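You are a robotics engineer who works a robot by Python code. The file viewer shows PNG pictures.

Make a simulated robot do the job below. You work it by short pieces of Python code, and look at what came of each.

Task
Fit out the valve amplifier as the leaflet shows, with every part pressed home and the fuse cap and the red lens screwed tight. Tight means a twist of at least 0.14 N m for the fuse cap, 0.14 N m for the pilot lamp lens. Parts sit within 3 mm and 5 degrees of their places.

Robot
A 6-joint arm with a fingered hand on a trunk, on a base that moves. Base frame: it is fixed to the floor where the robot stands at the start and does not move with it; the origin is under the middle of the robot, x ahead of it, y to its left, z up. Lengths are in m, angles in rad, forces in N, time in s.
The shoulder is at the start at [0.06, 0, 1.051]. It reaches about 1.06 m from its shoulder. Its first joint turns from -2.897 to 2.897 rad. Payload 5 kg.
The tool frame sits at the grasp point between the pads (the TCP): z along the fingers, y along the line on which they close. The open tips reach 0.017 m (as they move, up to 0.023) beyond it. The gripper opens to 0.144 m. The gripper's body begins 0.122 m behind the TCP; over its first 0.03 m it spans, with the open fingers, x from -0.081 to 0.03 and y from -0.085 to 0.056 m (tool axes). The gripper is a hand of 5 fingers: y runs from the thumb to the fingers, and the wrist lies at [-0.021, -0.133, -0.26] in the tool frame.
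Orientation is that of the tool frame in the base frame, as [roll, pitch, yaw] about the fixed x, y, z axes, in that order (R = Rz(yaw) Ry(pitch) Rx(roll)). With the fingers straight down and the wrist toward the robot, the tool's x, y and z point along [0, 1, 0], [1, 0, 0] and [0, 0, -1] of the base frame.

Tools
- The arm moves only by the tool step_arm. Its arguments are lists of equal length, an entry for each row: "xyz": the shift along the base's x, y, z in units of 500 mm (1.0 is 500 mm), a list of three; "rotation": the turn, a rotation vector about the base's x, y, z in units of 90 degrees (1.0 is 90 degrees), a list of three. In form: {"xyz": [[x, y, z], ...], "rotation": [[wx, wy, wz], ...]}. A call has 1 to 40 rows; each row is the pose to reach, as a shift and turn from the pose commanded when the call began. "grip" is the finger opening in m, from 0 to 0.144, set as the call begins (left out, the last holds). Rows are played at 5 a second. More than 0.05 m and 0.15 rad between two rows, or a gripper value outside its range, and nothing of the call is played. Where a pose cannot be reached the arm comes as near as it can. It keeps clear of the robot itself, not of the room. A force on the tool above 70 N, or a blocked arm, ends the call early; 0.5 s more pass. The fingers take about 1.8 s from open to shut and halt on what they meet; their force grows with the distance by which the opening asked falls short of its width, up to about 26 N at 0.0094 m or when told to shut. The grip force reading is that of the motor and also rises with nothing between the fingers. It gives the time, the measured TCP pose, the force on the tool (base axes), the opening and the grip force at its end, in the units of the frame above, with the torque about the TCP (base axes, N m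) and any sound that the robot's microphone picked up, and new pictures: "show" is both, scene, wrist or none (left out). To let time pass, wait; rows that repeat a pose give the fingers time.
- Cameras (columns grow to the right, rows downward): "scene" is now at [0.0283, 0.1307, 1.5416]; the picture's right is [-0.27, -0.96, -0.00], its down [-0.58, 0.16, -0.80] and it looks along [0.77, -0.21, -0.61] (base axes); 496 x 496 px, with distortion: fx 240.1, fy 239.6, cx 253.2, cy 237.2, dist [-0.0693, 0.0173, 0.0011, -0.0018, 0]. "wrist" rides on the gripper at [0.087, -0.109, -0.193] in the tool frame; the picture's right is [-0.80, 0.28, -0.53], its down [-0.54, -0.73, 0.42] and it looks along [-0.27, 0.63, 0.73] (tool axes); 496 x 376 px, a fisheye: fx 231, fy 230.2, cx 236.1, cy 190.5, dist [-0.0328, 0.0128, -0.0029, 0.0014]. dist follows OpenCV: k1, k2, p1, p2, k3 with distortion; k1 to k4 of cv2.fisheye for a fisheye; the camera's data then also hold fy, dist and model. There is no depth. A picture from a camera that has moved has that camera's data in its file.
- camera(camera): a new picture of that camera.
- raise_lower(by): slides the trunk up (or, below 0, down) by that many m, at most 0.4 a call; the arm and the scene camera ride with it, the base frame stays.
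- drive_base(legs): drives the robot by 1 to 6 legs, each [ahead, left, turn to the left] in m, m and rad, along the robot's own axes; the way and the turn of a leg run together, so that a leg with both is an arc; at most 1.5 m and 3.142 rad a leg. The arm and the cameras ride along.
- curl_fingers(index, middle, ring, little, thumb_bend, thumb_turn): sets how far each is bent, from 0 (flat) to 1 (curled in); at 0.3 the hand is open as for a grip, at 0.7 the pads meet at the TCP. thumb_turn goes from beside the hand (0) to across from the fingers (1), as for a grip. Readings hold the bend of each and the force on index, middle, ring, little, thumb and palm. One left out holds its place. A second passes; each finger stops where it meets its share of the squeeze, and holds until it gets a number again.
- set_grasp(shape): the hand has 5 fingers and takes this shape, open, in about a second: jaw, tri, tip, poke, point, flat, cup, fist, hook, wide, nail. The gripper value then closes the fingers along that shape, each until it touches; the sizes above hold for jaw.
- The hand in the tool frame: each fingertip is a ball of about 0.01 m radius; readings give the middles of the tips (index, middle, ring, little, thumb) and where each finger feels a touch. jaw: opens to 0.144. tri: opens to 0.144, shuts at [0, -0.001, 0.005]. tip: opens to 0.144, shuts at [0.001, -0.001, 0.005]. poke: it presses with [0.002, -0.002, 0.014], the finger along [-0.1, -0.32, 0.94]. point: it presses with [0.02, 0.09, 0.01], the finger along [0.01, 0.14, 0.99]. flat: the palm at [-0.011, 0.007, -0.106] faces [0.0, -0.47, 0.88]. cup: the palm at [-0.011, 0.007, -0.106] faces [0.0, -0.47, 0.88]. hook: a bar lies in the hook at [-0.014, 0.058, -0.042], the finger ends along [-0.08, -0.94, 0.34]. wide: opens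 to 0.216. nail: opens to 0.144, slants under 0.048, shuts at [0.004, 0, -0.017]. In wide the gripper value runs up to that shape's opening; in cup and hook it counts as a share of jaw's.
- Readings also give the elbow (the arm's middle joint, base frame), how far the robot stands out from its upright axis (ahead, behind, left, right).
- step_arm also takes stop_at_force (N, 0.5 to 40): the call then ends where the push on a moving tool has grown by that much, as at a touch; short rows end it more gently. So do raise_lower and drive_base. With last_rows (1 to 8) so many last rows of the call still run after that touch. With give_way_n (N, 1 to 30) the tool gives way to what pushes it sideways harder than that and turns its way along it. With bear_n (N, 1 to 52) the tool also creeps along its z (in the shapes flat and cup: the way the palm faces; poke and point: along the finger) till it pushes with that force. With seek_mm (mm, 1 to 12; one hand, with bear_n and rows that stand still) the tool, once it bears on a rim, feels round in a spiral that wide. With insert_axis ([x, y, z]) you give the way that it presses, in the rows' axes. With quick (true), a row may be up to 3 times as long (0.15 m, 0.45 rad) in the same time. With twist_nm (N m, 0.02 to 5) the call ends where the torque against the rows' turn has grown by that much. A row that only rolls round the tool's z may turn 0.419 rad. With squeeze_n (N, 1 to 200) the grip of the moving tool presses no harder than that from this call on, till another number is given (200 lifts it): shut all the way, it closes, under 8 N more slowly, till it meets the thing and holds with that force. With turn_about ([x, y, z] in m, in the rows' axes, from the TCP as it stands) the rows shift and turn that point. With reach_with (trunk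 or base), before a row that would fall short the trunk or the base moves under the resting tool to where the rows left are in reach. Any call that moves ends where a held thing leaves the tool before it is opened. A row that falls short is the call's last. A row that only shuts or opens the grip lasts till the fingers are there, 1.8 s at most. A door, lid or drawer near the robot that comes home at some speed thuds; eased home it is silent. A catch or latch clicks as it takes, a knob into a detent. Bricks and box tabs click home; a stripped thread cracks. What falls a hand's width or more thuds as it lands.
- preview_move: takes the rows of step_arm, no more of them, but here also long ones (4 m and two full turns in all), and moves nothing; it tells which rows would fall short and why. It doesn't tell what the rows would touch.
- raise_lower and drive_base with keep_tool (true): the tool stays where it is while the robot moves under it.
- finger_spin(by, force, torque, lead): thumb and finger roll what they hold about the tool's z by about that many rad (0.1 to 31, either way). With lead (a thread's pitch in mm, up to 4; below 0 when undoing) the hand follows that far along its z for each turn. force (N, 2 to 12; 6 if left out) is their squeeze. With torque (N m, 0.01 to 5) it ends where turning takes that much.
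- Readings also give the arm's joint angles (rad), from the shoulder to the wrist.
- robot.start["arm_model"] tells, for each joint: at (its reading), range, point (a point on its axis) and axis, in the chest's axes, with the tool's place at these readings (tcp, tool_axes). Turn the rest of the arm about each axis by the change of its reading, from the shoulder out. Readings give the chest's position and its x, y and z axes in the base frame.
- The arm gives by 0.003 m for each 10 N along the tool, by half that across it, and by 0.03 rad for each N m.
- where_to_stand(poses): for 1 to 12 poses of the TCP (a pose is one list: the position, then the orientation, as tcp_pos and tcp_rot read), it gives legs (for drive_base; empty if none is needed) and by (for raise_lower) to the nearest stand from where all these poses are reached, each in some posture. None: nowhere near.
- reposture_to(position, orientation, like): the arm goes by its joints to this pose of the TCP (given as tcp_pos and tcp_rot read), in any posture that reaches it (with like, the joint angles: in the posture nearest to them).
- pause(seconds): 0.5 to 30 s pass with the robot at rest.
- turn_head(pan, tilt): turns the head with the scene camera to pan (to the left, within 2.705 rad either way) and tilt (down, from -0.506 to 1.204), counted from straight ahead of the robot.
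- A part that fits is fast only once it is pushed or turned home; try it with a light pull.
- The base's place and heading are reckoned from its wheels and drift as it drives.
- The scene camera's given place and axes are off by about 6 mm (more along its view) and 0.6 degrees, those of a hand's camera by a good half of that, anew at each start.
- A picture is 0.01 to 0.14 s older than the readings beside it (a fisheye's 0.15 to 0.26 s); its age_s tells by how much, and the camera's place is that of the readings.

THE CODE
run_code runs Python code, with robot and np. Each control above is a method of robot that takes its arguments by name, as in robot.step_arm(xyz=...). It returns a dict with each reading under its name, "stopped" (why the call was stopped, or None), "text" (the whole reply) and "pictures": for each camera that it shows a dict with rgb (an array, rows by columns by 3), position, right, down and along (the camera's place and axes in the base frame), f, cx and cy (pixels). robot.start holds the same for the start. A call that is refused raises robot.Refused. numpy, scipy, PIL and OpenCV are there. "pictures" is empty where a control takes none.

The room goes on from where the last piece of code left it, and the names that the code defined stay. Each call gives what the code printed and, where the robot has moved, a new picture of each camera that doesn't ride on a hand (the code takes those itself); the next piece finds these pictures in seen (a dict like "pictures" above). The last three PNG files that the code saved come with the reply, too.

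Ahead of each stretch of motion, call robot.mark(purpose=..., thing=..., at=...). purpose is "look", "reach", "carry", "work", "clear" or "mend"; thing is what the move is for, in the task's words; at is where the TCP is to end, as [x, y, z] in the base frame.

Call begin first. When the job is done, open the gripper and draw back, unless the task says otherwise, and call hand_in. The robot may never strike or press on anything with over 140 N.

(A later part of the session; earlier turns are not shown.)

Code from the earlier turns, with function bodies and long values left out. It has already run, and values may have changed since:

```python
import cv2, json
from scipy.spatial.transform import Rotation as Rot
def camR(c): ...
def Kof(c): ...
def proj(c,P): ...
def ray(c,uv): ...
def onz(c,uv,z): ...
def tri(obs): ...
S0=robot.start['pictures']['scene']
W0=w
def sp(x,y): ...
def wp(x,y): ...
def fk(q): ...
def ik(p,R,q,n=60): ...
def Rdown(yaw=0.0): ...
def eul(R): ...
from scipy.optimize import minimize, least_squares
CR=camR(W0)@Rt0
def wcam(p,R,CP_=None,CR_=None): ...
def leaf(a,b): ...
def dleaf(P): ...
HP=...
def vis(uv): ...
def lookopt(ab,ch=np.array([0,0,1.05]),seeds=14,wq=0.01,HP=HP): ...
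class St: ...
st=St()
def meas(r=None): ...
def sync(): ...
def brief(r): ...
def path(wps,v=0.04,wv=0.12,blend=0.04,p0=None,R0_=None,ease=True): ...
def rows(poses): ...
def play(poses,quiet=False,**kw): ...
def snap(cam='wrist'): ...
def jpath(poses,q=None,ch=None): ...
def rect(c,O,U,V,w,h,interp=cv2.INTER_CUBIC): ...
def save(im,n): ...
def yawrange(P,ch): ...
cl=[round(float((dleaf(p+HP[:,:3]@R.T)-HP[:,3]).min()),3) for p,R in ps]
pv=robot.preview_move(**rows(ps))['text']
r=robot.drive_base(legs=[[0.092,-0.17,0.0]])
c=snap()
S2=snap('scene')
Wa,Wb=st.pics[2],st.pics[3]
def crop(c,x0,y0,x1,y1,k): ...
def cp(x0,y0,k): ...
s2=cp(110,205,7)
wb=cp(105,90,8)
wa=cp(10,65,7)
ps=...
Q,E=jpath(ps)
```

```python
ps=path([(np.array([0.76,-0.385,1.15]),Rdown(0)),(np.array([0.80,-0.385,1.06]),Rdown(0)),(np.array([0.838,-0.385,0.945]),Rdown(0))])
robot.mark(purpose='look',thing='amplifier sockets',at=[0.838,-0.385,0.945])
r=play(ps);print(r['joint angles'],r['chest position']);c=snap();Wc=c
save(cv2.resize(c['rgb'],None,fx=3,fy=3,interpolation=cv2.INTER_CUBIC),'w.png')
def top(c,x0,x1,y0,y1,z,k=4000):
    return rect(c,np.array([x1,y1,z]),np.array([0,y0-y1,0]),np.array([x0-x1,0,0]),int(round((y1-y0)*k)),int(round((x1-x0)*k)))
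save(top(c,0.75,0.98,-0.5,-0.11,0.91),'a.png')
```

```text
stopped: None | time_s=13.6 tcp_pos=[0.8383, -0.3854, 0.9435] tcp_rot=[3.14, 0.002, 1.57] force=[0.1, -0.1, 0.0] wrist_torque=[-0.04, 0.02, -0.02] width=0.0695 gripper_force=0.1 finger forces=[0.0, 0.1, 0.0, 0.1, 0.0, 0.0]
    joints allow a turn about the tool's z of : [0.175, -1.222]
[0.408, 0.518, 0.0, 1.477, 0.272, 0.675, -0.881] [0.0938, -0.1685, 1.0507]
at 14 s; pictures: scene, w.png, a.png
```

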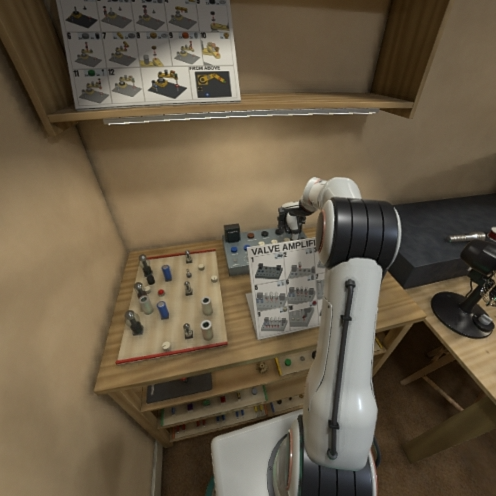

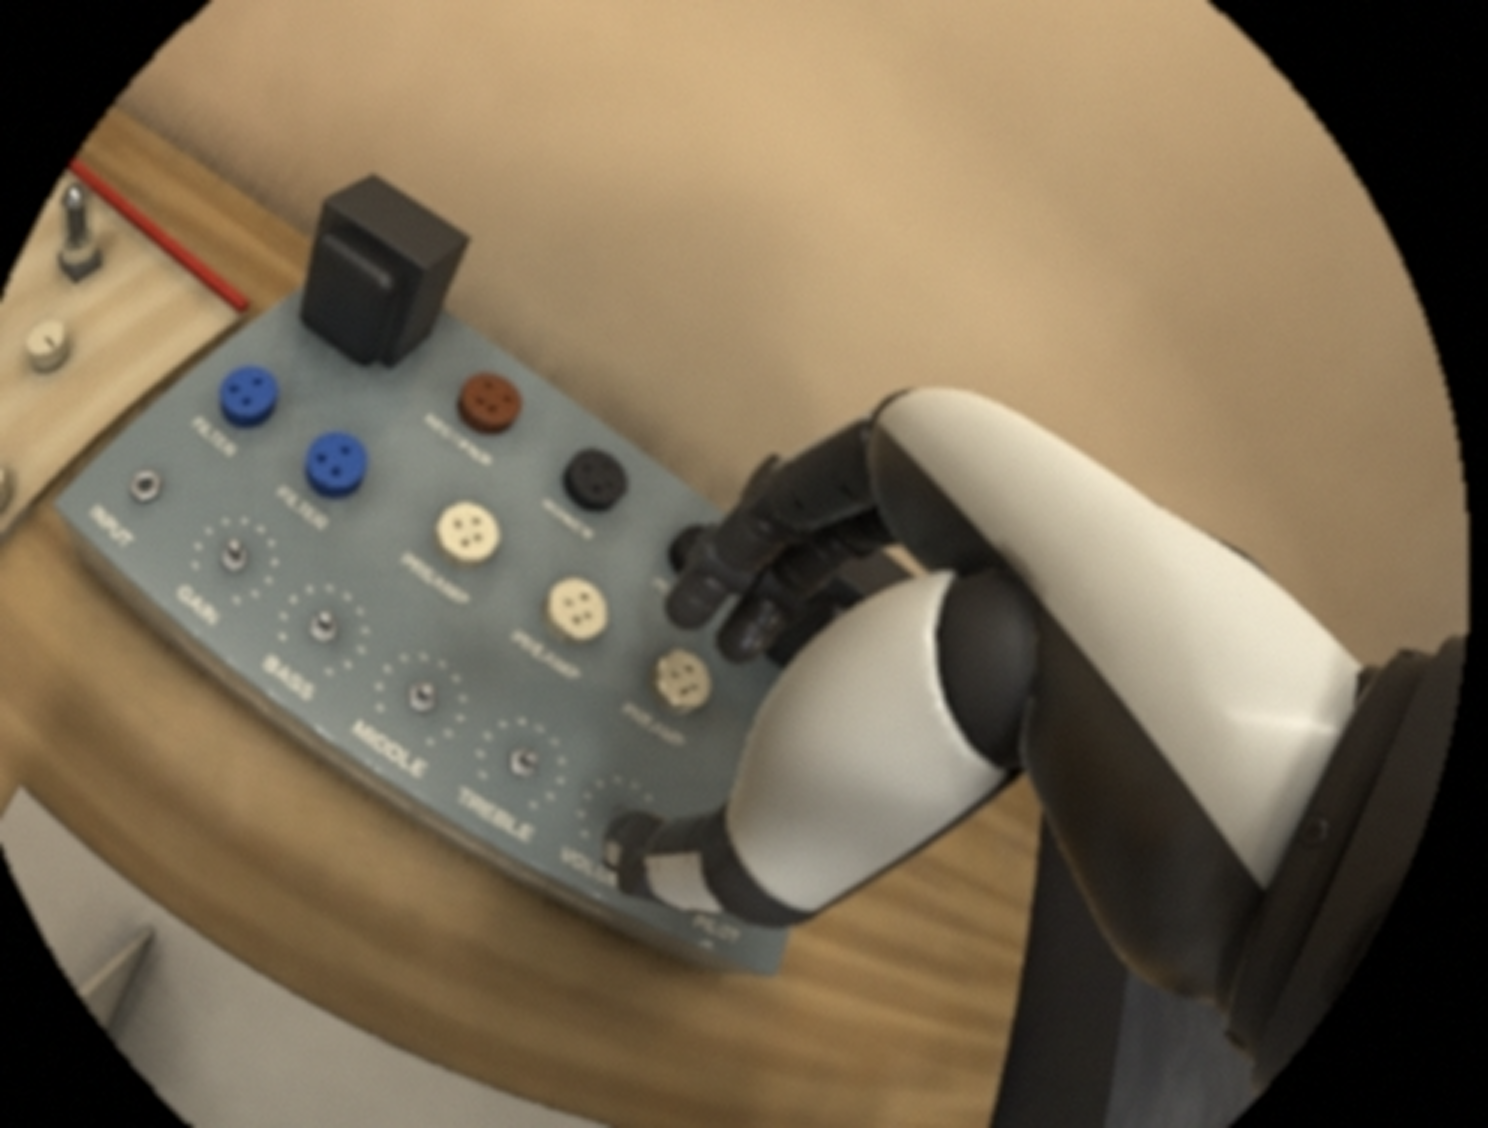

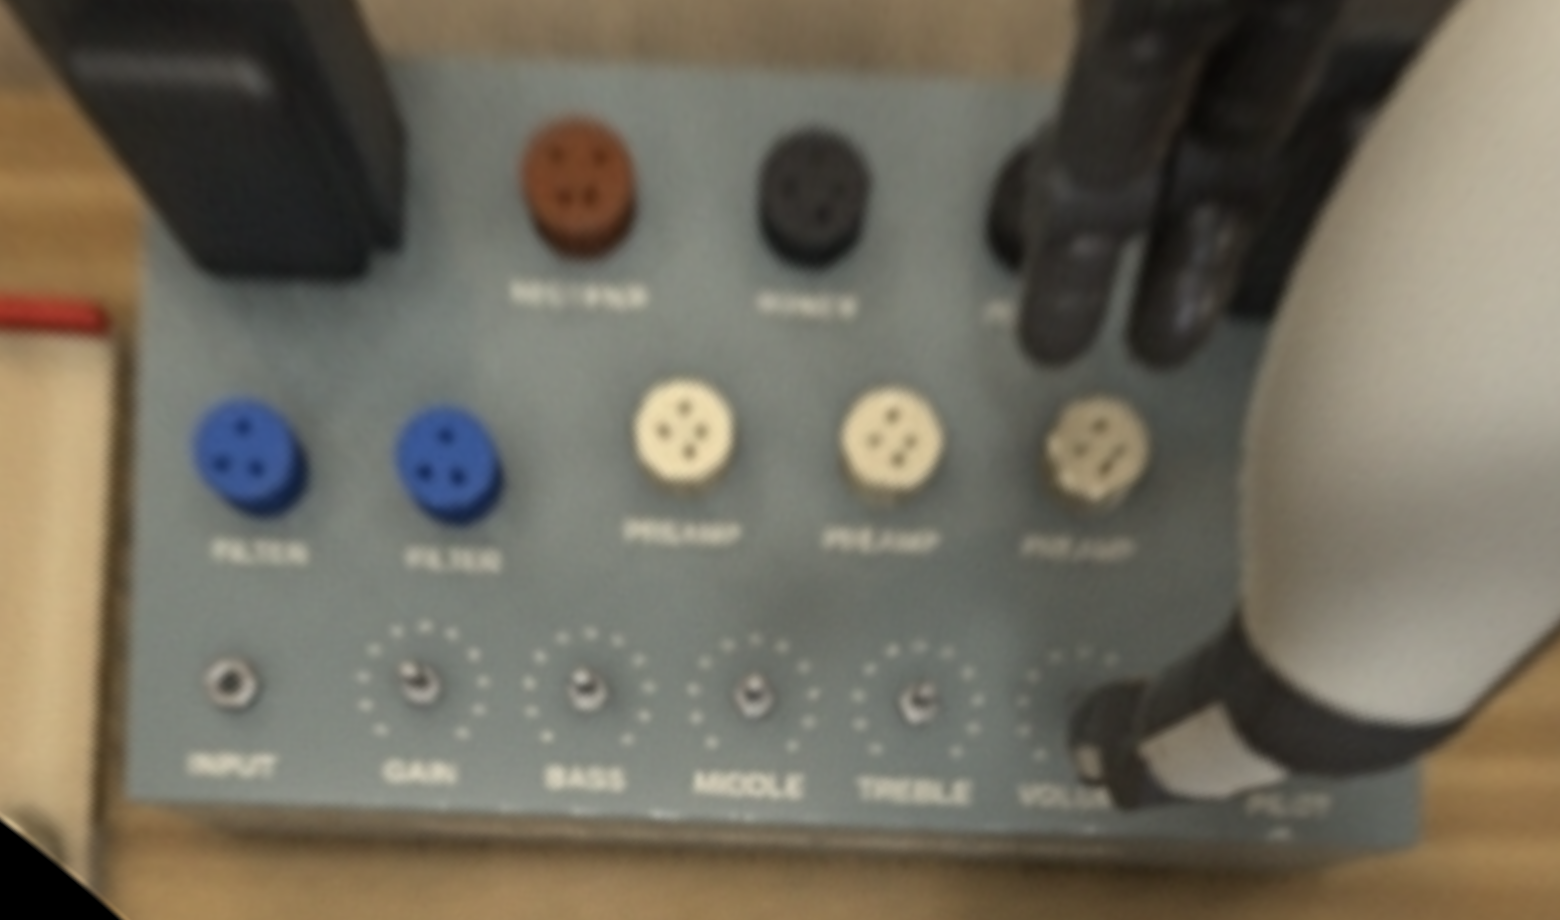

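```python
def snapn(cam='wrist',n=8):
    c=snap(cam);ims=[c['rgb'].astype(np.float32)]+[robot.camera(camera=cam)['pictures'][cam]['rgb'].astype(np.float32) for _ in range(n-1)]
    c['f32']=np.mean(ims,0);c['sd']=float(np.std(ims,0).mean());c['rgb']=np.clip(c['f32']+.5,0,255).astype(np.uint8);return c
Wc=snapn();print(Wc['sd'],Wc['position'])
def topf(c,ctr,half,k=10000,sharp=0.0):
    cc=dict(c);im=c.get('f32',c['rgb'].astype(np.float32))
    if sharp: im=im+sharp*(im-cv2.GaussianBlur(im,(0,0),1.2))
    cc['rgb']=im;n=int(round(2*half*k))
    return rect(cc,np.array(ctr)+[half,half,0],np.array([0,-2*half,0]),np.array([-2*half,0,0]),n,n,cv2.INTER_LANCZOS4)
def norm(im,lo=0.5,hi=99.5):
    a,b=np.percentile(im,[lo,hi]);return np.clip((im-a)/(b-a)*255,0,255).astype(np.uint8)
def tp(x,y): return np.array([0.98-y/4000,-0.11-x/4000,0.91])
L=[tp(578,175),tp(815,186),tp(243,450),tp(446,458),tp(684,430),tp(892,438),tp(1097,447),tp(420,680),tp(587,688),tp(754,694),tp(920,702),tp(231,683)]
ims=[topf(Wc,p,0.018,sharp=1.0) for p in L]
ims=[norm(i,0.5,70 if k<2 else 99.5) if k==1 else norm(i) for k,i in enumerate(ims)]
save(np.vstack([np.hstack(ims[i:i+4]) for i in(0,4,8)]),'a.png')
```

```text
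5.203679084777832 [ 0.7284 -0.2954  1.1362]
at 14 s; pictures: a.png
```

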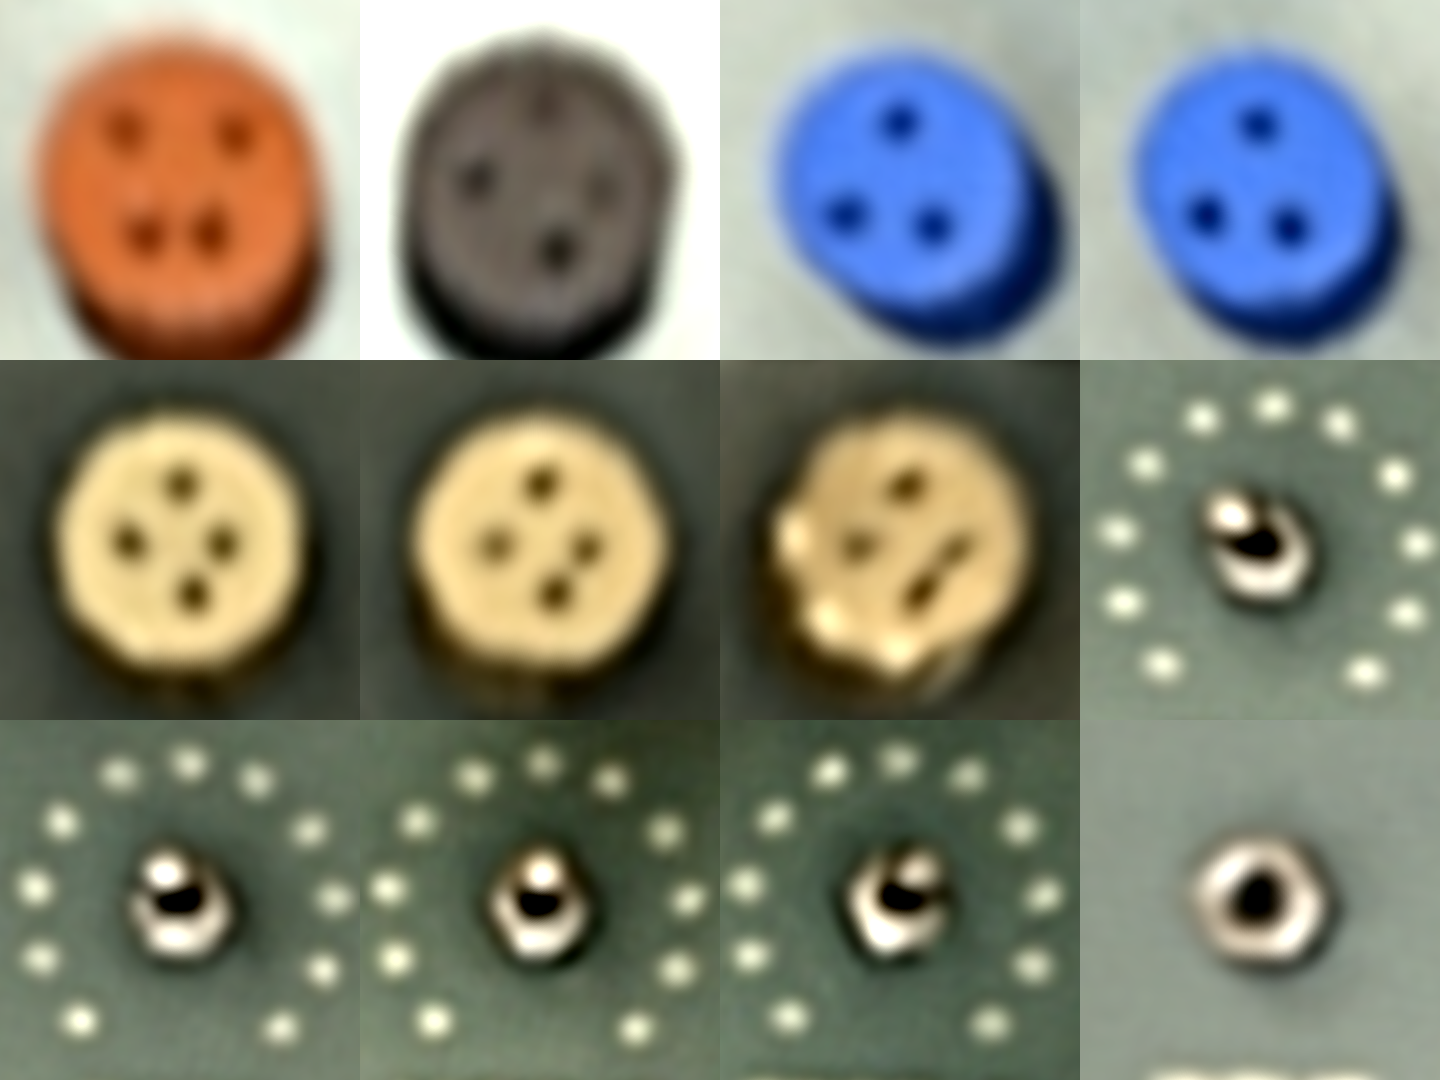

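```python
for c in st.pics:
    if c['cam']=='wrist':
        print(c['id'],c['Rt'].T@(c['position']-c['tcp']),Rot.from_matrix((camR(c)@c['Rt']).T@CR).as_rotvec(),c['tcp'],c['r']['tcp_rot'])
r=robot.camera(camera='wrist');print({k:v for k,v in r.items() if k!='pictures'},{a:b for a,b in r['pictures']['wrist'].items() if a!='rgb'})
ims=np.array([robot.camera(camera='wrist')['pictures']['wrist']['rgb'].astype(float) for _ in range(4)])
print(ims.mean((1,2)),[(ims[i]-ims[0]*ims[i].mean()/ims[0].mean()).std() for i in(1,2,3)])
def chestfk(r):
    p,R,_,_=fk(np.array(r['joint angles']));A=np.array(r['chest axes']).T;return A@p+r['chest position'],A@R
for r in [robot.start]+st.log:
    p,R=chestfk(r);pm,Rm=meas(r);print(p-pm,Rot.from_matrix(R@Rm.T).as_rotvec())
```

```text
0 [ 0.0877 -0.1094 -0.1921] [0.0029 0.0005 0.0046] [ 0.4714 -0.5694  0.9436] [3.02, -0.193, 0.939]
2 [ 0.0868 -0.1092 -0.1937] [ 0.0026 -0.0022  0.0009] [ 0.5004 -0.1997  1.1702] [3.141, -0.002, 1.572]
3 [ 0.0901 -0.109  -0.1907] [ 0.0023 -0.0036  0.0036] [ 0.5934 -0.3681  1.1713] [3.141, -0.003, 1.577]
5 [ 0.0895 -0.1097 -0.1931] [0.0017 0.0027 0.0049] [ 0.8383 -0.3854  0.9435] [3.14, 0.002, 1.57]
6 [ 0.0895 -0.1097 -0.1931] [0.0017 0.0027 0.0049] [ 0.8383 -0.3854  0.9435] [3.14, 0.002, 1.57]
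{'stopped': None, 'text': 'taken', 'taken': ''} {'position': array([ 0.7284, -0.2954,  1.1362]), 'right': array([ 0.2803, -0.7982,  0.5332]), 'down': array([-0.7264, -0.5394, -0.4257]), 'along': array([ 0.6274, -0.268 , -0.7311]), 'f': 231.0, 'cx': 236.1, 'cy': 190.5, 'fy': 230.2, 'dist': array([-0.0328,  0.0128, -0.0029,  0.0014]), 'model': 'fisheye', 'age_s': 0.242}
[[113.5327 100.0696  79.2889]
 [104.4576  91.9579  72.6703]
 [111.1693  97.9612  77.5621]
 [110.8006  97.6297  77.2886]] [np.float64(1.1146424908054677), np.float64(1.100419690592483), np.float64(1.099266158478774)]
[ 0.0002 -0.      0.0001] [ 0.0012 -0.0001  0.0013]
[ 0.0006 -0.0004  0.0006] [-0.0001 -0.0006 -0.0008]
[ 0.0013 -0.0003 -0.0006] [ 0.0002 -0.     -0.0004]
[0.0004 0.0019 0.0016] [ 0.0011 -0.0019 -0.0018]
at 14 s; pictures: none, as the robot has not moved
```

```python
def fusepose(c,cmd=None):
    """tool pose as the mean of the tcp reading, the joints and the camera's place"""
    r=c['r'];p1,R1=meas(r);p2,R2=chestfk(r)
    Rs=[R1,R2];ws=[1,1]
    if c.get('cam')=='wrist': Rs.append(camR(c).T@CRn);ws.append(0.5)
    R=Rot.from_matrix(np.array(Rs)).mean(ws).as_matrix()
    ps=[p1,p2];ws=[1,0.7]
    if c.get('cam')=='wrist': ps.append(c['position']-R@CPn);ws.append(0.3)
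    return np.average(ps,0,ws),R
Wl=[c for c in st.pics if c['cam']=='wrist'][:4]
CPn=np.array([0.0875,-0.109,-0.193]);CRn=Rot.from_matrix(np.array([camR(c)@c['Rt'] for c in Wl]+[CR])).mean().as_matrix();print(CRn)
W0=dict(W0);W0['r']={k:v for k,v in robot.start.items() if k!='pictures'};W0['cam']='wrist';S0=dict(S0);S0['cam']='scene'
w3=wp
OB={ # name: [(view,uv)]
'rectT':[(S0,sp(180,395)),(S2,s2(200,562)),(Wa,wa(533,243)),(W0,wp(254,177)),(Wb,wp(83,277))],
'pAT':[(S0,sp(174,503)),(S2,s2(140,763)),(Wa,wa(277,402)),(W0,wp(157,212))],
'pBT':[(S0,sp(180,281)),(S2,s2(230,366)),(Wa,wa(764,72)),(W0,wp(341,127)),(Wb,wp(185,197))],
'canA':[(S0,sp(510,551)),(S2,s2(674,836)),(Wa,wa(603,967)),(W0,wp(250,386)),(Wb,wp(53,574))],
'canB':[(S0,sp(491,455)),(S2,s2(673,665)),(Wa,wa(786,773)),(W0,wp(326,331)),(Wb,wp(138,491))],
'canC':[(S0,sp(212,453)),(S2,s2(237,657)),(Wa,wa(469,369)),(W0,wp(228,209)),(Wb,wp(50,327))],
'capA':[(S0,sp(297,470)),(S2,s2(360,694)),(Wa,wa(504,501)),(W0,wp(235,246)),(Wb,wp(50,380))],
'capB':[(S0,sp(284,322)),(S2,s2(390,435)),(Wa,wa(816,260)),(W0,wp(356,185)),(Wb,wp(196,271))],
'lens':[(S0,sp(268,434)),(S2,s2(358,607)),(Wa,wa(641,412)),(W0,wp(289,239)),(Wb,wp(130,344))],
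'knA':[(S0,sp(334,643)),(S2,s2(394,980)),(Wa,wa(310,829)),(W0,wp(151,357))],
'knB':[(S0,sp(499,375)),(S2,s2(731,512)),(Wa,wa(1048,648)),(W0,wp(431,315))],
'knC':[(S0,sp(431,325)),(S2,s2(640,428)),(Wa,wa(1056,476)),(W0,wp(440,264)),(Wb,wp(301,363)),(Wc,wp(47,343))],
'knD':[(S2,s2(259,583)),(Wa,wa(596,309)),(W0,wp(275,206)),(Wb,wp(119,302))],
'knE':[(Wa,wa(853,290)),(Wb,wp(228,288)),(W0,wp(371,202))],
'svA':[(S0,sp(422,560)),(S2,s2(537,846)),(Wa,wa(492,834)),(W0,wp(217,349))],
'svB':[(S0,sp(392,390)),(S2,s2(540,550)),(Wa,wa(811,510)),(W0,wp(346,259)),(Wb,wp(176,382))],
'svC':[(S0,sp(369,264)),(S2,s2(542,330)),(Wa,wa(1068,292)),(W0,wp(449,203)),(Wb,wp(310,282)),(Wc,wp(73,196))],
'fuse':[(S0,sp(380,366)),(S2,s2(553,489)),(Wa,wa(921,463)),(W0,wp(392,257)),(Wb,wp(242,360))],
'fcap':[(S0,sp(212,384)),(S2,s2(286,521)),(Wa,wa(679,274)),(W0,wp(307,197)),(Wb,wp(156,287))],
'rail_nr':[(S0,sp(598,635)),(S2,s2(823,965)),(Wa,wa(672,1223)),(W0,wp(264,492)),(Wb,wp(92,690))],
'rail_fr':[(S0,sp(482,262)),(S2,s2(741,313)),(Wa,wa(1283,452)),(Wb,wp(411,351)),(Wc,wp(246,307))],
'rail_nl':[(S0,sp(121,715)),(S2,s2(43,1101)),(Wa,wa(45,652)),(W0,wp(64,307))],
'rect':[(S0,sp(642,194)),(S2,s2(986,211)),(Wb,wb(652,371)),(Wc,wp(490,398)),(Wa,wp(722,448))],
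'pw1':[(S0,sp(704,186)),(S2,s2(1083,199)),(Wb,wb(795,479)),(Wc,wp(597,476))],
'pw2':[(S0,sp(765,178)),(S2,s2(1181,186)),(Wb,wb(937,584))],
'c1':[(S0,sp(577,251)),(S2,s2(868,309)),(Wb,wb(337,350)),(Wc,wp(248,392)),(Wa,wp(626,440))],
'c2':[(S0,sp(634,245)),(Wb,wb(463,446)),(Wc,wp(337,460)),(Wa,wp(671,474))],
'pre1':[(Wb,wb(636,539)),(Wc,wp(468,532))],'pre2':[(Wb,wb(771,636)),(Wc,wp(578,608))],'pre3':[(Wb,wb(906,736)),(Wc,wp(684,679))],
'input':[(Wb,wb(209,456)),(Wc,wp(145,485)),(S2,s2(877,384))],
'corner':[(S0,sp(563,331)),(S2,s2(836,440)),(Wb,wb(78,480)),(Wc,wp(55,499))],
'trafoL':[(S2,s2(902,131)),(Wb,wb(626,158)),(Wc,wp(469,238)),(Wa,wp(718,379))],
'trafoL2':[(S2,s2(800,142)),(Wb,wb(492,60)),(Wc,wp(374,175)),(Wa,wp(675,344))],
}
views=[S0,S2,W0,Wa,Wb,Wc];pre=[True,False,True,True,False,False]
FP={id(c):fusepose(c) for c in views if c['cam']=='wrist'}
def mkcam(c,pos,Rm):
    d={k:v for k,v in c.items()};d['position']=pos;d['right'],d['down'],d['along']=Rm;return d
names=list(OB);X0=np.array([tri(OB[k])[0] for k in names])
def cams_of(z):
    out={}
    for i,c in enumerate(views):
        e=z[15+6*i:21+6*i]
        if c['cam']=='wrist':
            p,R=FP[id(c)];pos=p+R@(CPn+z[0:3]);M=Rot.from_rotvec(z[3:6]).as_matrix()@CRn@R.T
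        else: pos=c['position']+z[6:9];M=Rot.from_rotvec(z[9:12]).as_matrix()@camR(c)
        pos=pos+e[:3];M=M@Rot.from_rotvec(e[3:]).as_matrix().T
        if pre[i]:
            Rz=Rot.from_euler('z',z[14]).as_matrix();pos=Rz@pos+[z[12],z[13],0];M=M@Rz.T
        out[id(c)]=mkcam(c,pos,M)
    return out
sig=np.r_[[.002]*3,[.004]*3,[.004]*3,[.007]*3,.003,.003,.004,np.tile([.0008]*3+[.002]*3,len(views))]
def resid(v):
    z=v[:len(sig)]*sig;X=v[len(sig):].reshape(-1,3);cs=cams_of(z)
    return np.r_[v[:len(sig)],np.concatenate([(proj(cs[id(c)],X[i])[0]-uv)/0.35 for i,k in enumerate(names) for c,uv in OB[k]])]
o=least_squares(resid,np.r_[np.zeros(len(sig)),X0.ravel()],loss='soft_l1',x_scale=np.r_[np.ones(len(sig)),np.full(X0.size,1e-3)])
z=o.x[:len(sig)]*sig;print(z[:15]);print('rms',np.sqrt((o.fun[len(sig):]**2).mean())*.35)
G=dict(zip(names,o.x[len(sig):].reshape(-1,3)));BAC=cams_of(z)
for k in names: print(k,G[k])
```

```text
[[-0.7968  0.2836 -0.5336]
 [-0.5421 -0.7257  0.4237]
 [-0.2671  0.6269  0.7319]]
[-0.0002 -0.0004 -0.0006  0.0019 -0.0038 -0.0025  0.0016  0.0008 -0.0026  0.0051  0.0024  0.0029  0.0003 -0.0017 -0.0003]
rms 0.24261005531161214
rectT [0.7522 0.2017 0.9087]
pAT [0.6222 0.209  0.9273]
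pBT [0.8785 0.1925 0.9289]
canA [ 0.5501 -0.0074  0.8974]
canB [ 0.6413 -0.0176  0.8975]
canC [0.6975 0.1825 0.8982]
capA [0.6577 0.1244 0.905 ]
capB [0.8302 0.1131 0.9041]
lens [0.7627 0.1412 0.8457]
knA [0.5405 0.1194 0.852 ]
knB [ 0.7777 -0.0591  0.8496]
knC [ 0.8569 -0.0161  0.8481]
knD [0.7866 0.1913 0.8533]
knE [0.8773 0.1139 0.8532]
svA [0.567  0.0513 0.887 ]
svB [0.7395 0.04   0.8884]
svC [0.9107 0.0288 0.8907]
fuse [0.8259 0.0356 0.8428]
fcap [0.8305 0.1802 0.8499]
rail_nr [ 0.5108 -0.0609  0.8344]
rail_fr [ 0.9567 -0.0882  0.8394]
rail_nl [0.5281 0.264  0.8404]
rect [ 0.9573 -0.2521  0.8884]
pw1 [ 0.9554 -0.3176  0.887 ]
pw2 [ 0.9495 -0.3821  0.8896]
c1 [ 0.883  -0.1602  0.8869]
c2 [ 0.8816 -0.2157  0.8856]
pre1 [ 0.8851 -0.2821  0.8913]
pre2 [ 0.8842 -0.3389  0.8898]
pre3 [ 0.8845 -0.3972  0.8855]
input [ 0.8211 -0.1525  0.8812]
corner [ 0.7912 -0.1199  0.8763]
trafoL [ 0.9794 -0.202   0.9455]
trafoL2 [ 0.9783 -0.1417  0.9491]
at 14 s; pictures: none, as the robot has not moved
```

```python
B=lambda c:BAC[id(c)]
obs=[(Wa,wp(378,182)),(Wa,wp(438,5)),(Wb,wp(246,160)),(Wb,wp(266,10)),(W0,wp(362,105)),(W0,wp(398,8)),(S0,wp(495,695)),(S0,wp(408,385)),(S2,s2(128,320)),(S2,s2(10,60))]
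A=[];b=[]
for c,uv in obs:
    d=ray(B(c),uv)[:2];d/=np.linalg.norm(d);n=np.array([-d[1],d[0]]);A.append(n);b.append(n@B(c)['position'][:2])
xy=np.linalg.lstsq(np.array(A),np.array(b),rcond=None)[0];print('room corner',xy,np.array(A)@xy-b)
for k,ob in {'leaf_tl':[(S0,sp(692,212)),(W0,wp(535,246)),(Wa,wp(640,497)),(Wb,wp(283,427)),(S2,s2(958,296))],'leaf_bl':[(S0,sp(727,622)),(W0,wp(343,568)),(Wa,wp(417,800)),(Wb,wp(177,778)),(S2,s2(1040,938))],
 'leaf_base':[(S0,sp(648,442)),(Wa,wp(523,618)),(S2,s2(951,619)),(Wc,wp(22,787))],'bar_r':[(S0,wp(1197,320)),(W0,wp(1280,316)),(Wa,wp(1378,525)),(Wb,wp(1372,467))],'bench_fl':[(S0,sp(80,265)),(Wa,wp(372,198)),(Wb,wp(240,172)),(S2,s2(135,330))]}.items():
    print(k,*tri([(B(c),uv) for c,uv in ob]))
print('bar_l',tri([(B(S0),wp(522,335)),(B(S2),(106,122))]))
S3=snapn('scene')
save(crop(S3,250,160,370,270,10),'s.png');save(crop(S2,290,100,430,250,8),'s2.png');save(crop(S0,350,140,496,280,8),'s0.png')
```

```text
room corner [1.0644 0.3023] [ 0.0049 -0.0036  0.0059 -0.0091  0.0015  0.0026  0.002  -0.0031  0.0021 -0.0036]
leaf_tl [ 0.6463 -0.161   1.0879] [0.47, 0.51, 1.36, 1.62, 0.44]
leaf_bl [ 0.4997 -0.1566  0.8292] [0.64, 0.23, 0.86, 0.22, 0.45]
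leaf_base [ 0.6889 -0.1635  0.8271] [0.17, 0.77, 0.43, 0.64]
bar_r [ 0.8027 -0.6302  1.4104] [0.8, 1.49, 0.39, 0.73]
bench_fl [1.0592 0.2958 0.8278] [1.48, 0.86, 0.57, 0.44]
bar_l (array([0.8299, 0.1504, 1.4139]), [0.22, 0.26])
at 14 s; pictures: s.png, s2.png, s0.png
```

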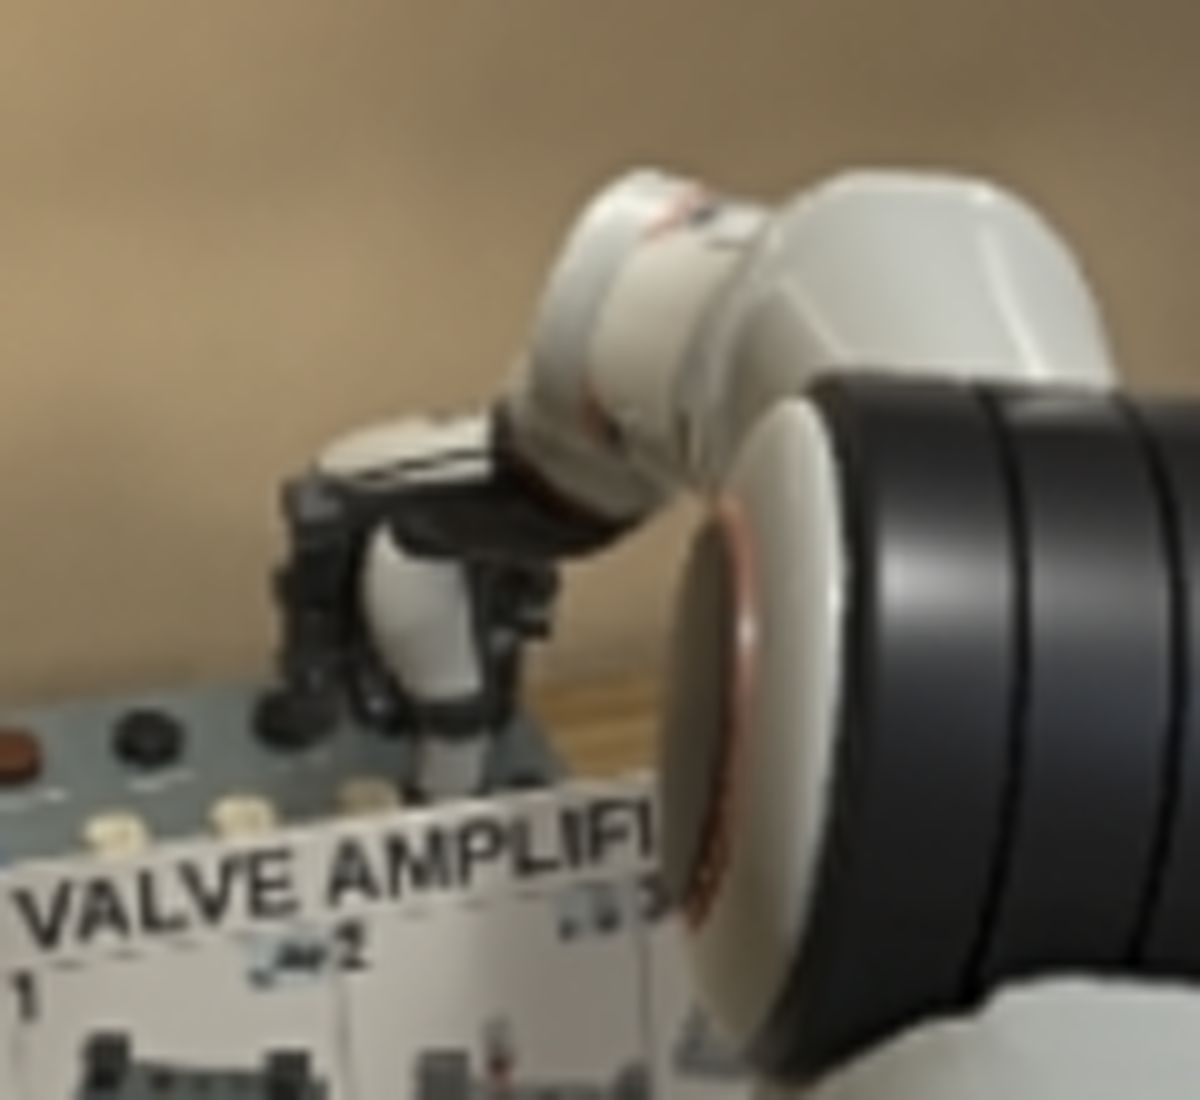

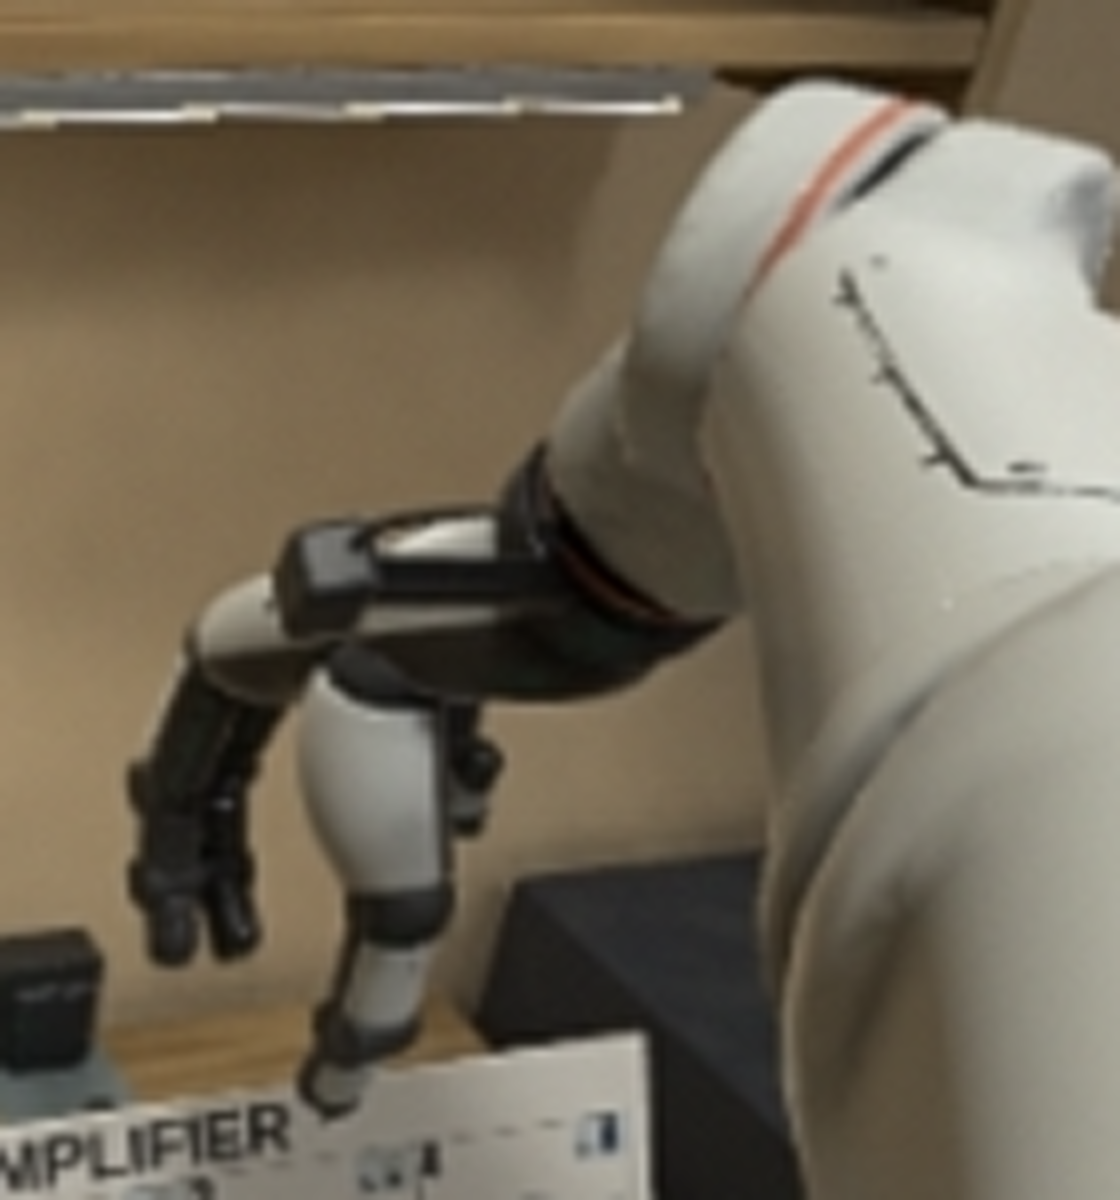

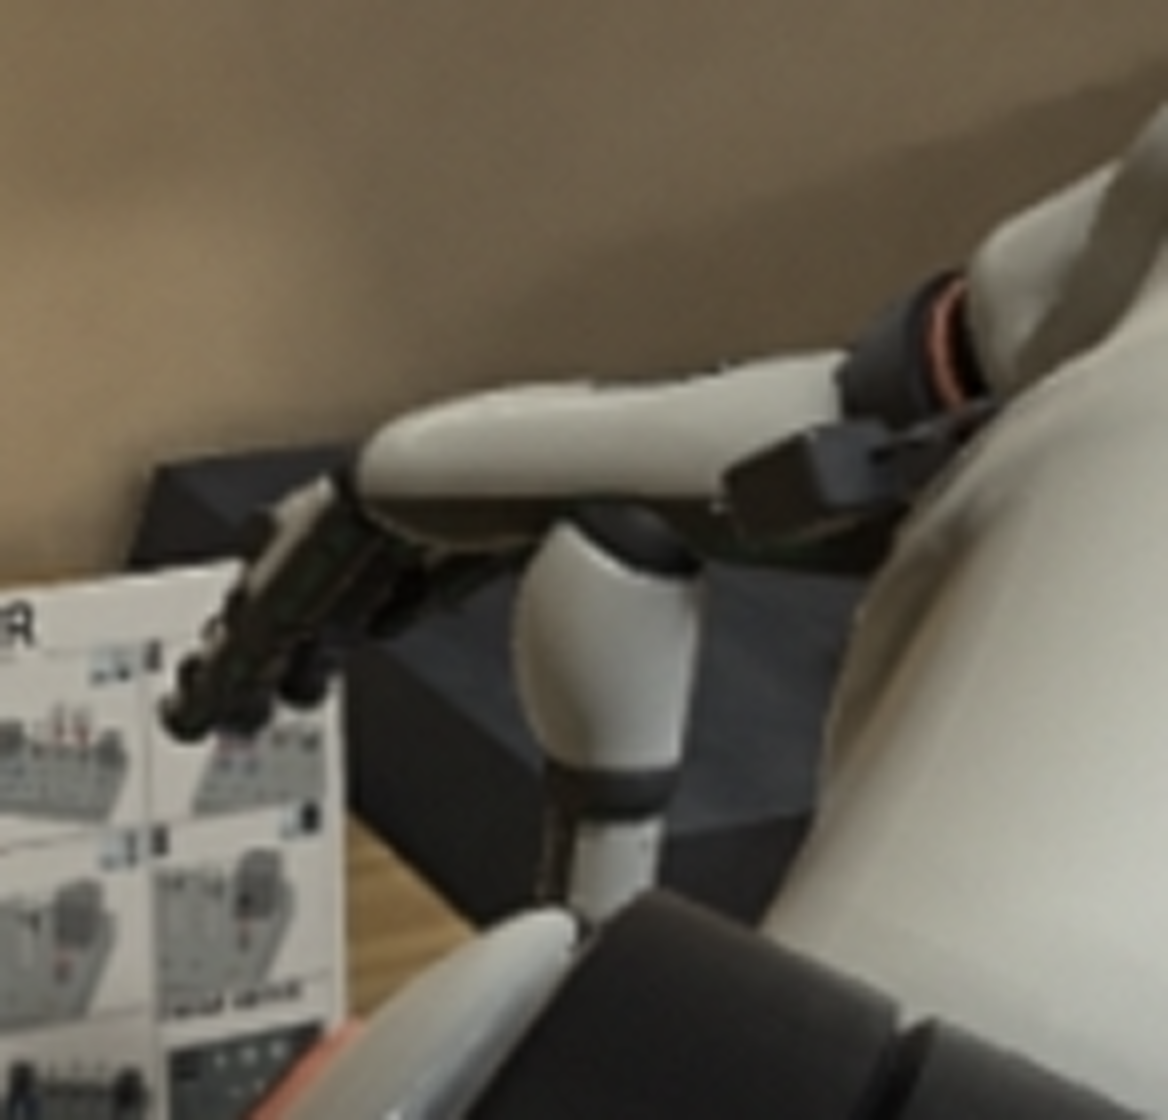

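```python
LB=np.array([0.4997,-0.1566,0.829]);LU=np.array([0.6463,-0.161,1.088])-LB
def wall_clear(P): 
    P=np.atleast_2d(P);return np.minimum(0.300+(1.064-P[:,0])*0.047-P[:,1],1.064+(P[:,1]-0.302)*0.047-P[:,0])
HB=np.array([[-0.02,0,-0.12,.055],[0.091,-0.118,-0.204,.024],[-0.021,-0.133,-0.26,.065],[-0.021,-0.09,-0.2,.05],[0,-0.05,-0.09,.025],[0,-0.046,0.004,.012],[0.012,0.046,0.005,.012]])
def check(ps,verbose=True):
    Q,E=jpath(ps);ch=np.array(st.r['chest position']);dl=[];dw=[];ds=[]
    for (p,R),q in zip(ps,Q):
        pts=fk(q)[2]+ch;fa=np.array([pts[4]+(pts[5]-pts[4])*t for t in np.linspace(0,1,8)])
        H=np.r_[p+HB[:,:3]@R.T,fa];rad=np.r_[HB[:,3],np.full(8,.06)]
        dl.append((dleaf(H)-rad).min());dw.append((wall_clear(H)-rad).min())
        ds.append((np.hypot(np.maximum(0.79-H[:,0],0),np.maximum(1.40-H[:,2],0))-rad).min())
    pv=robot.preview_move(**rows(ps[:40]))['text'].split('\n')
    ok='every row' in pv[0] and min(dl)>0.015 and min(dw)>0.008 and min(ds)>0.015
    if verbose or not ok: print(f"n={len(ps)} leaf {min(dl):.3f} wall {min(dw):.3f} shelf {min(ds):.3f} ikerr {E.max():.4f} dqmax {np.abs(np.diff(np.r_[[st.r['joint angles']],Q],axis=0)).max():.2f} qend {Q[-1].round(2)}",pv[:-1])
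    return ok
ps=path([(np.array([0.835,-0.33,0.975]),Rdown(0)),(np.array([0.80,-0.04,0.965]),Rdown(0))])
assert check(ps)
robot.mark(purpose='reach',thing='rectifier valve',at=[0.752,0.202,0.89])
r=play(ps,grip=0.05);print(r['fingertips']);Wd=c=snapn()
save(cv2.resize(c['rgb'],None,fx=3,fy=3,interpolation=cv2.INTER_CUBIC),'w.png')
```

```text
n=11 leaf 0.060 wall 0.137 shelf 0.126 ikerr 0.0000 dqmax 0.15 qend [-0.2   0.3   0.    1.75 -0.41  0.55  0.27] ['every row is in reach']
stopped: None | time_s=17.0 tcp_pos=[0.8016, -0.039, 0.9635] tcp_rot=[3.14, 0.003, 1.57] force=[-0.6, -0.2, 0.1] wrist_torque=[0.0, -0.02, -0.02] width=0.0502 gripper_force=0.1 finger forces=[0.0, 0.1, 0.0, 0.0, 0.0, 0.0]
    joints allow a turn about the tool's z of : [1.92, 0.0]
[[0.0122, 0.0353, 0.0056], [-0.013, 0.0354, 0.0053], [-0.0354, -0.0097, -0.0782], [-0.0508, -0.0114, -0.0875], [-0.0001, -0.0355, 0.004]]
at 17 s; pictures: scene, w.png
```

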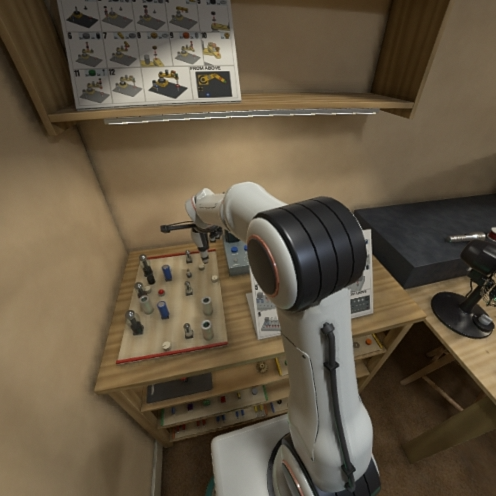

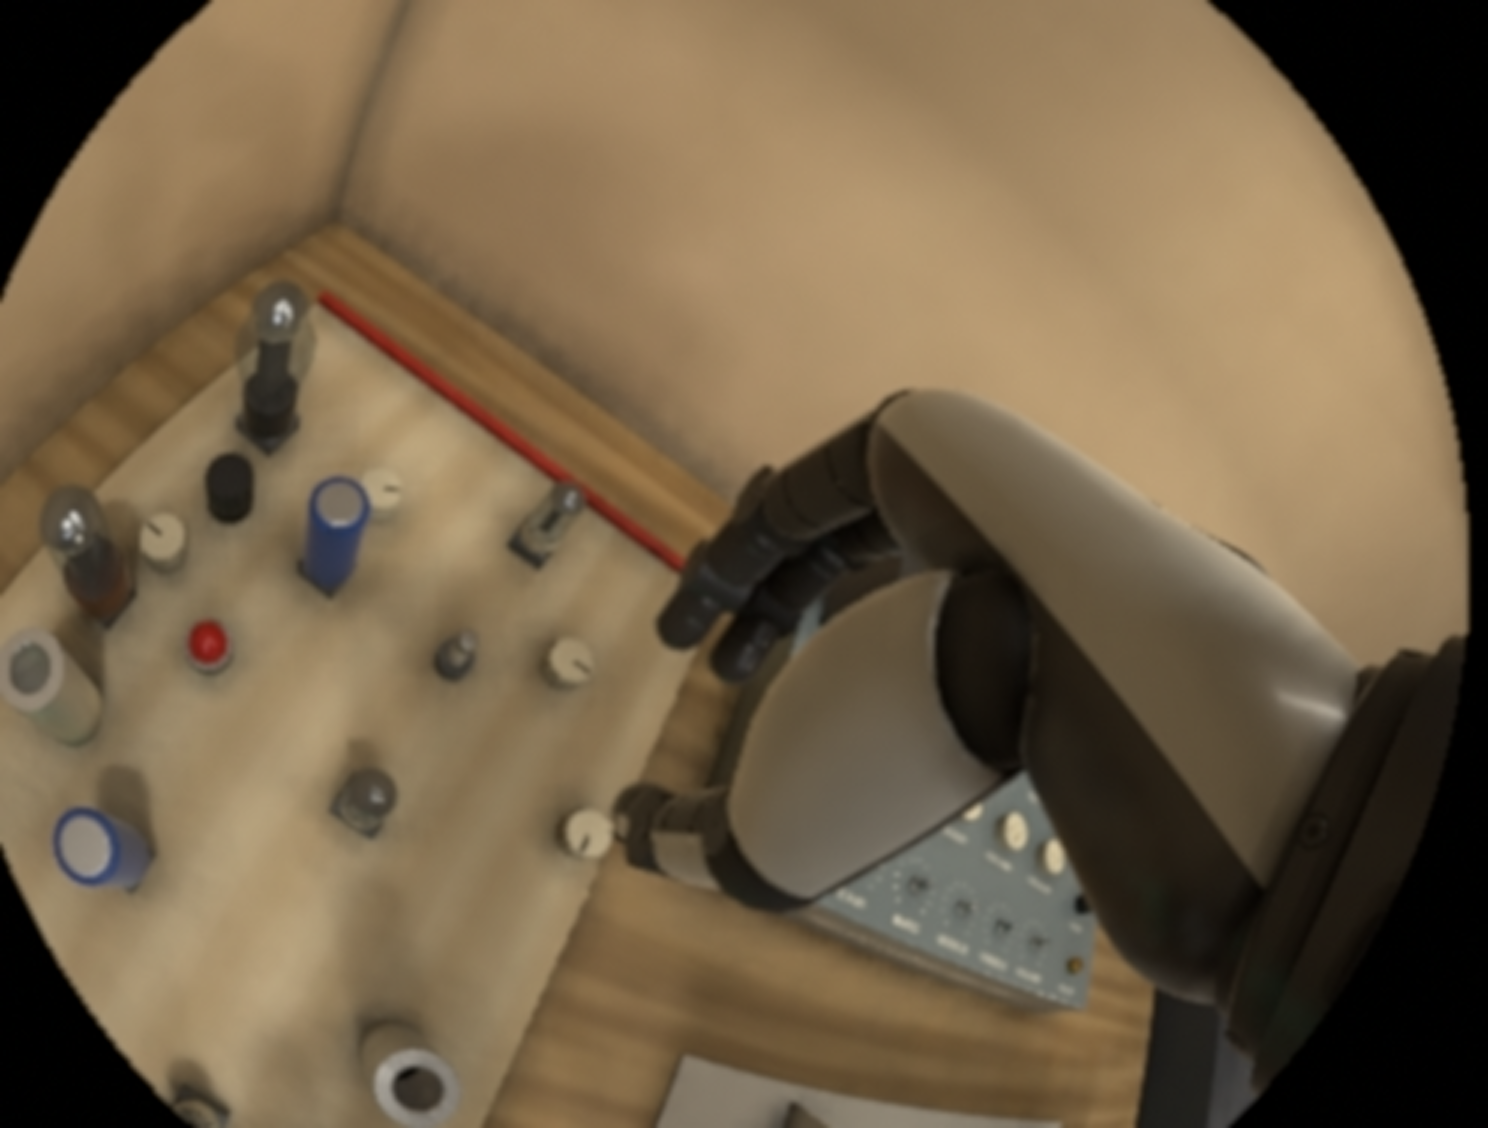

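```python
add={'pBT':(282,310),'rectT':(71,521),'canC':(30,670),'capA':(85,846),'capB':(340,501),'lens':(208,641),'knD':(161,535),'knE':(381,487),'knC':(571,661),'knB':(588,833),'svB':(374,795),'svC':(567,497),'fuse':(455,658),'fcap':(230,487),'canB':(418,1088),'pre2':(1014,830),'pre3':(1052,856)}
for k,v in add.items(): OB[k].append((Wd,wp(*v)))
OB['pilot']=[(Wb,wb(972,1005)),(Wd,wp(1074,964))]
OB['corner_r']=[(Wc,wp(778,975)),(Wd,wp(1087,1008)),(Wb,wb(1026,1148))]
OB['rail_fl']=[(Wd,wp(320,296)),(Wb,wp(222,206)),(S0,sp(143,303)),(W0,wp(353,145))]
OB['bench_fl']=[(Wd,wp(340,222)),(S0,sp(80,265)),(Wa,wp(372,198)),(Wb,wp(240,172)),(S2,s2(135,330))]
OB['leaf_base']=[(S0,sp(648,442)),(Wa,wp(523,618)),(S2,s2(951,619)),(Wc,wp(22,787)),(Wd,wp(685,1055))]
def runBA(newviews=()):
    global sig,names,G,BAC,zBA
    for c in newviews:
        views.append(c);pre.append(False)
        if c['cam']=='wrist': FP[id(c)]=fusepose(c)
    names=list(OB);X0=np.array([G[k] if k in G else tri(OB[k])[0] for k in names])
    sig=np.r_[[.002]*3,[.004]*3,[.004]*3,[.007]*3,.003,.003,.004,np.tile([.0008]*3+[.002]*3,len(views))]
    byv={id(c):([i for i,k in enumerate(names) for cc,uv in OB[k] if cc is c],np.array([uv for k in names for cc,uv in OB[k] if cc is c])) for c in views}
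    def res(v):
        z=v[:len(sig)]*sig;X=v[len(sig):].reshape(-1,3);cs=cams_of(z)
        return np.r_[v[:len(sig)],np.concatenate([((proj(cs[k],X[ii])-uv)/0.3).ravel() for k,(ii,uv) in byv.items() if len(ii)])]
    o=least_squares(res,np.r_[np.zeros(len(sig)),X0.ravel()],loss='soft_l1',x_scale=np.r_[np.ones(len(sig)),np.full(X0.size,1e-3)])
    zBA=o.x[:len(sig)]*sig;print(zBA[:15],'rms',np.sqrt((o.fun[len(sig):]**2).mean())*.3)
    G=dict(zip(names,o.x[len(sig):].reshape(-1,3)));BAC=cams_of(zBA)
runBA([Wd])
for k in names: print(k,G[k])
def side(c,P,hw=0.03,z0=-0.015,z1=0.115,k=6000,sharp=0.8):
    """view on the upright plane through P that faces the camera"""
    P=np.array(P,float);d=P-c['position'];d[2]=0;d/=np.linalg.norm(d);u=np.array([d[1],-d[0],0])
    cc=dict(c);im=c.get('f32',c['rgb'].astype(np.float32));cc['rgb']=im+sharp*(im-cv2.GaussianBlur(im,(0,0),1.2))
    return rect(cc,P-u*hw+[0,0,z1],2*hw*u,np.array([0,0,z0-z1]),int(round(2*hw*k)),int(round((z1-z0)*k)),cv2.INTER_LANCZOS4)
def g8(im,g=0.8): return (np.clip(im/np.percentile(im,99.5),0,1)**g*255).astype(np.uint8)
def cropf(c,x0,y0,x1,y1,k,sharp=0.8):
    im=c.get('f32',c['rgb'].astype(np.float32));im=im+sharp*(im-cv2.GaussianBlur(im,(0,0),1.2))
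    return cv2.resize(im[y0:y1,x0:x1],None,fx=k,fy=k,interpolation=cv2.INTER_LANCZOS4)
save(g8(cropf(Wd,0,85,210,305,6),0.7),'w.png')
S4=snapn('scene',12);save(g8(cropf(S4,115,245,225,355,12,0.3),0.7),'s.png')
```

```text
[-0.0001 -0.0004 -0.0005  0.0032 -0.0036 -0.0002  0.0016  0.0004 -0.0025  0.0068  0.0033  0.0051 -0.     -0.002   0.001 ] rms 0.27750006079355755
rectT [0.7485 0.2015 0.9096]
pAT [0.6207 0.2097 0.9256]
pBT [0.8773 0.1937 0.9265]
canA [ 0.549  -0.0072  0.896 ]
canB [ 0.64   -0.0171  0.8963]
canC [0.6947 0.182  0.8979]
capA [0.6572 0.125  0.9023]
capB [0.8312 0.1158 0.9005]
lens [0.7618 0.1422 0.8434]
knA [0.5391 0.1197 0.8505]
knB [ 0.7787 -0.0585  0.8464]
knC [ 0.8568 -0.0154  0.846 ]
knD [0.7864 0.1929 0.85  ]
knE [0.8807 0.1176 0.847 ]
svA [0.5658 0.0516 0.8855]
svB [0.7382 0.0407 0.887 ]
svC [0.9123 0.0315 0.8868]
fuse [0.8269 0.0367 0.8391]
fcap [0.8299 0.1819 0.8472]
rail_nr [ 0.5097 -0.0609  0.833 ]
rail_fr [ 0.9576 -0.0871  0.8362]
rail_nl [0.5262 0.2644 0.8388]
rect [ 0.9594 -0.2517  0.8848]
pw1 [ 0.9583 -0.3179  0.8826]
pw2 [ 0.9528 -0.3827  0.8851]
c1 [ 0.8837 -0.1595  0.8842]
c2 [ 0.8825 -0.2152  0.8827]
pre1 [ 0.8862 -0.2822  0.8885]
pre2 [ 0.8873 -0.3398  0.8839]
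pre3 [ 0.8856 -0.3981  0.8826]
input [ 0.8213 -0.1519  0.8786]
corner [ 0.7911 -0.1193  0.8739]
trafoL [ 0.9813 -0.2011  0.9426]
trafoL2 [ 0.9798 -0.1406  0.9464]
pilot [ 0.8094 -0.4586  0.8774]
corner_r [ 0.7759 -0.4959  0.8745]
rail_fl [0.9755 0.2391 0.8377]
bench_fl [1.0651 0.3005 0.8172]
leaf_base [ 0.6887 -0.1626  0.8245]
at 17 s; pictures: w.png, s.png
```

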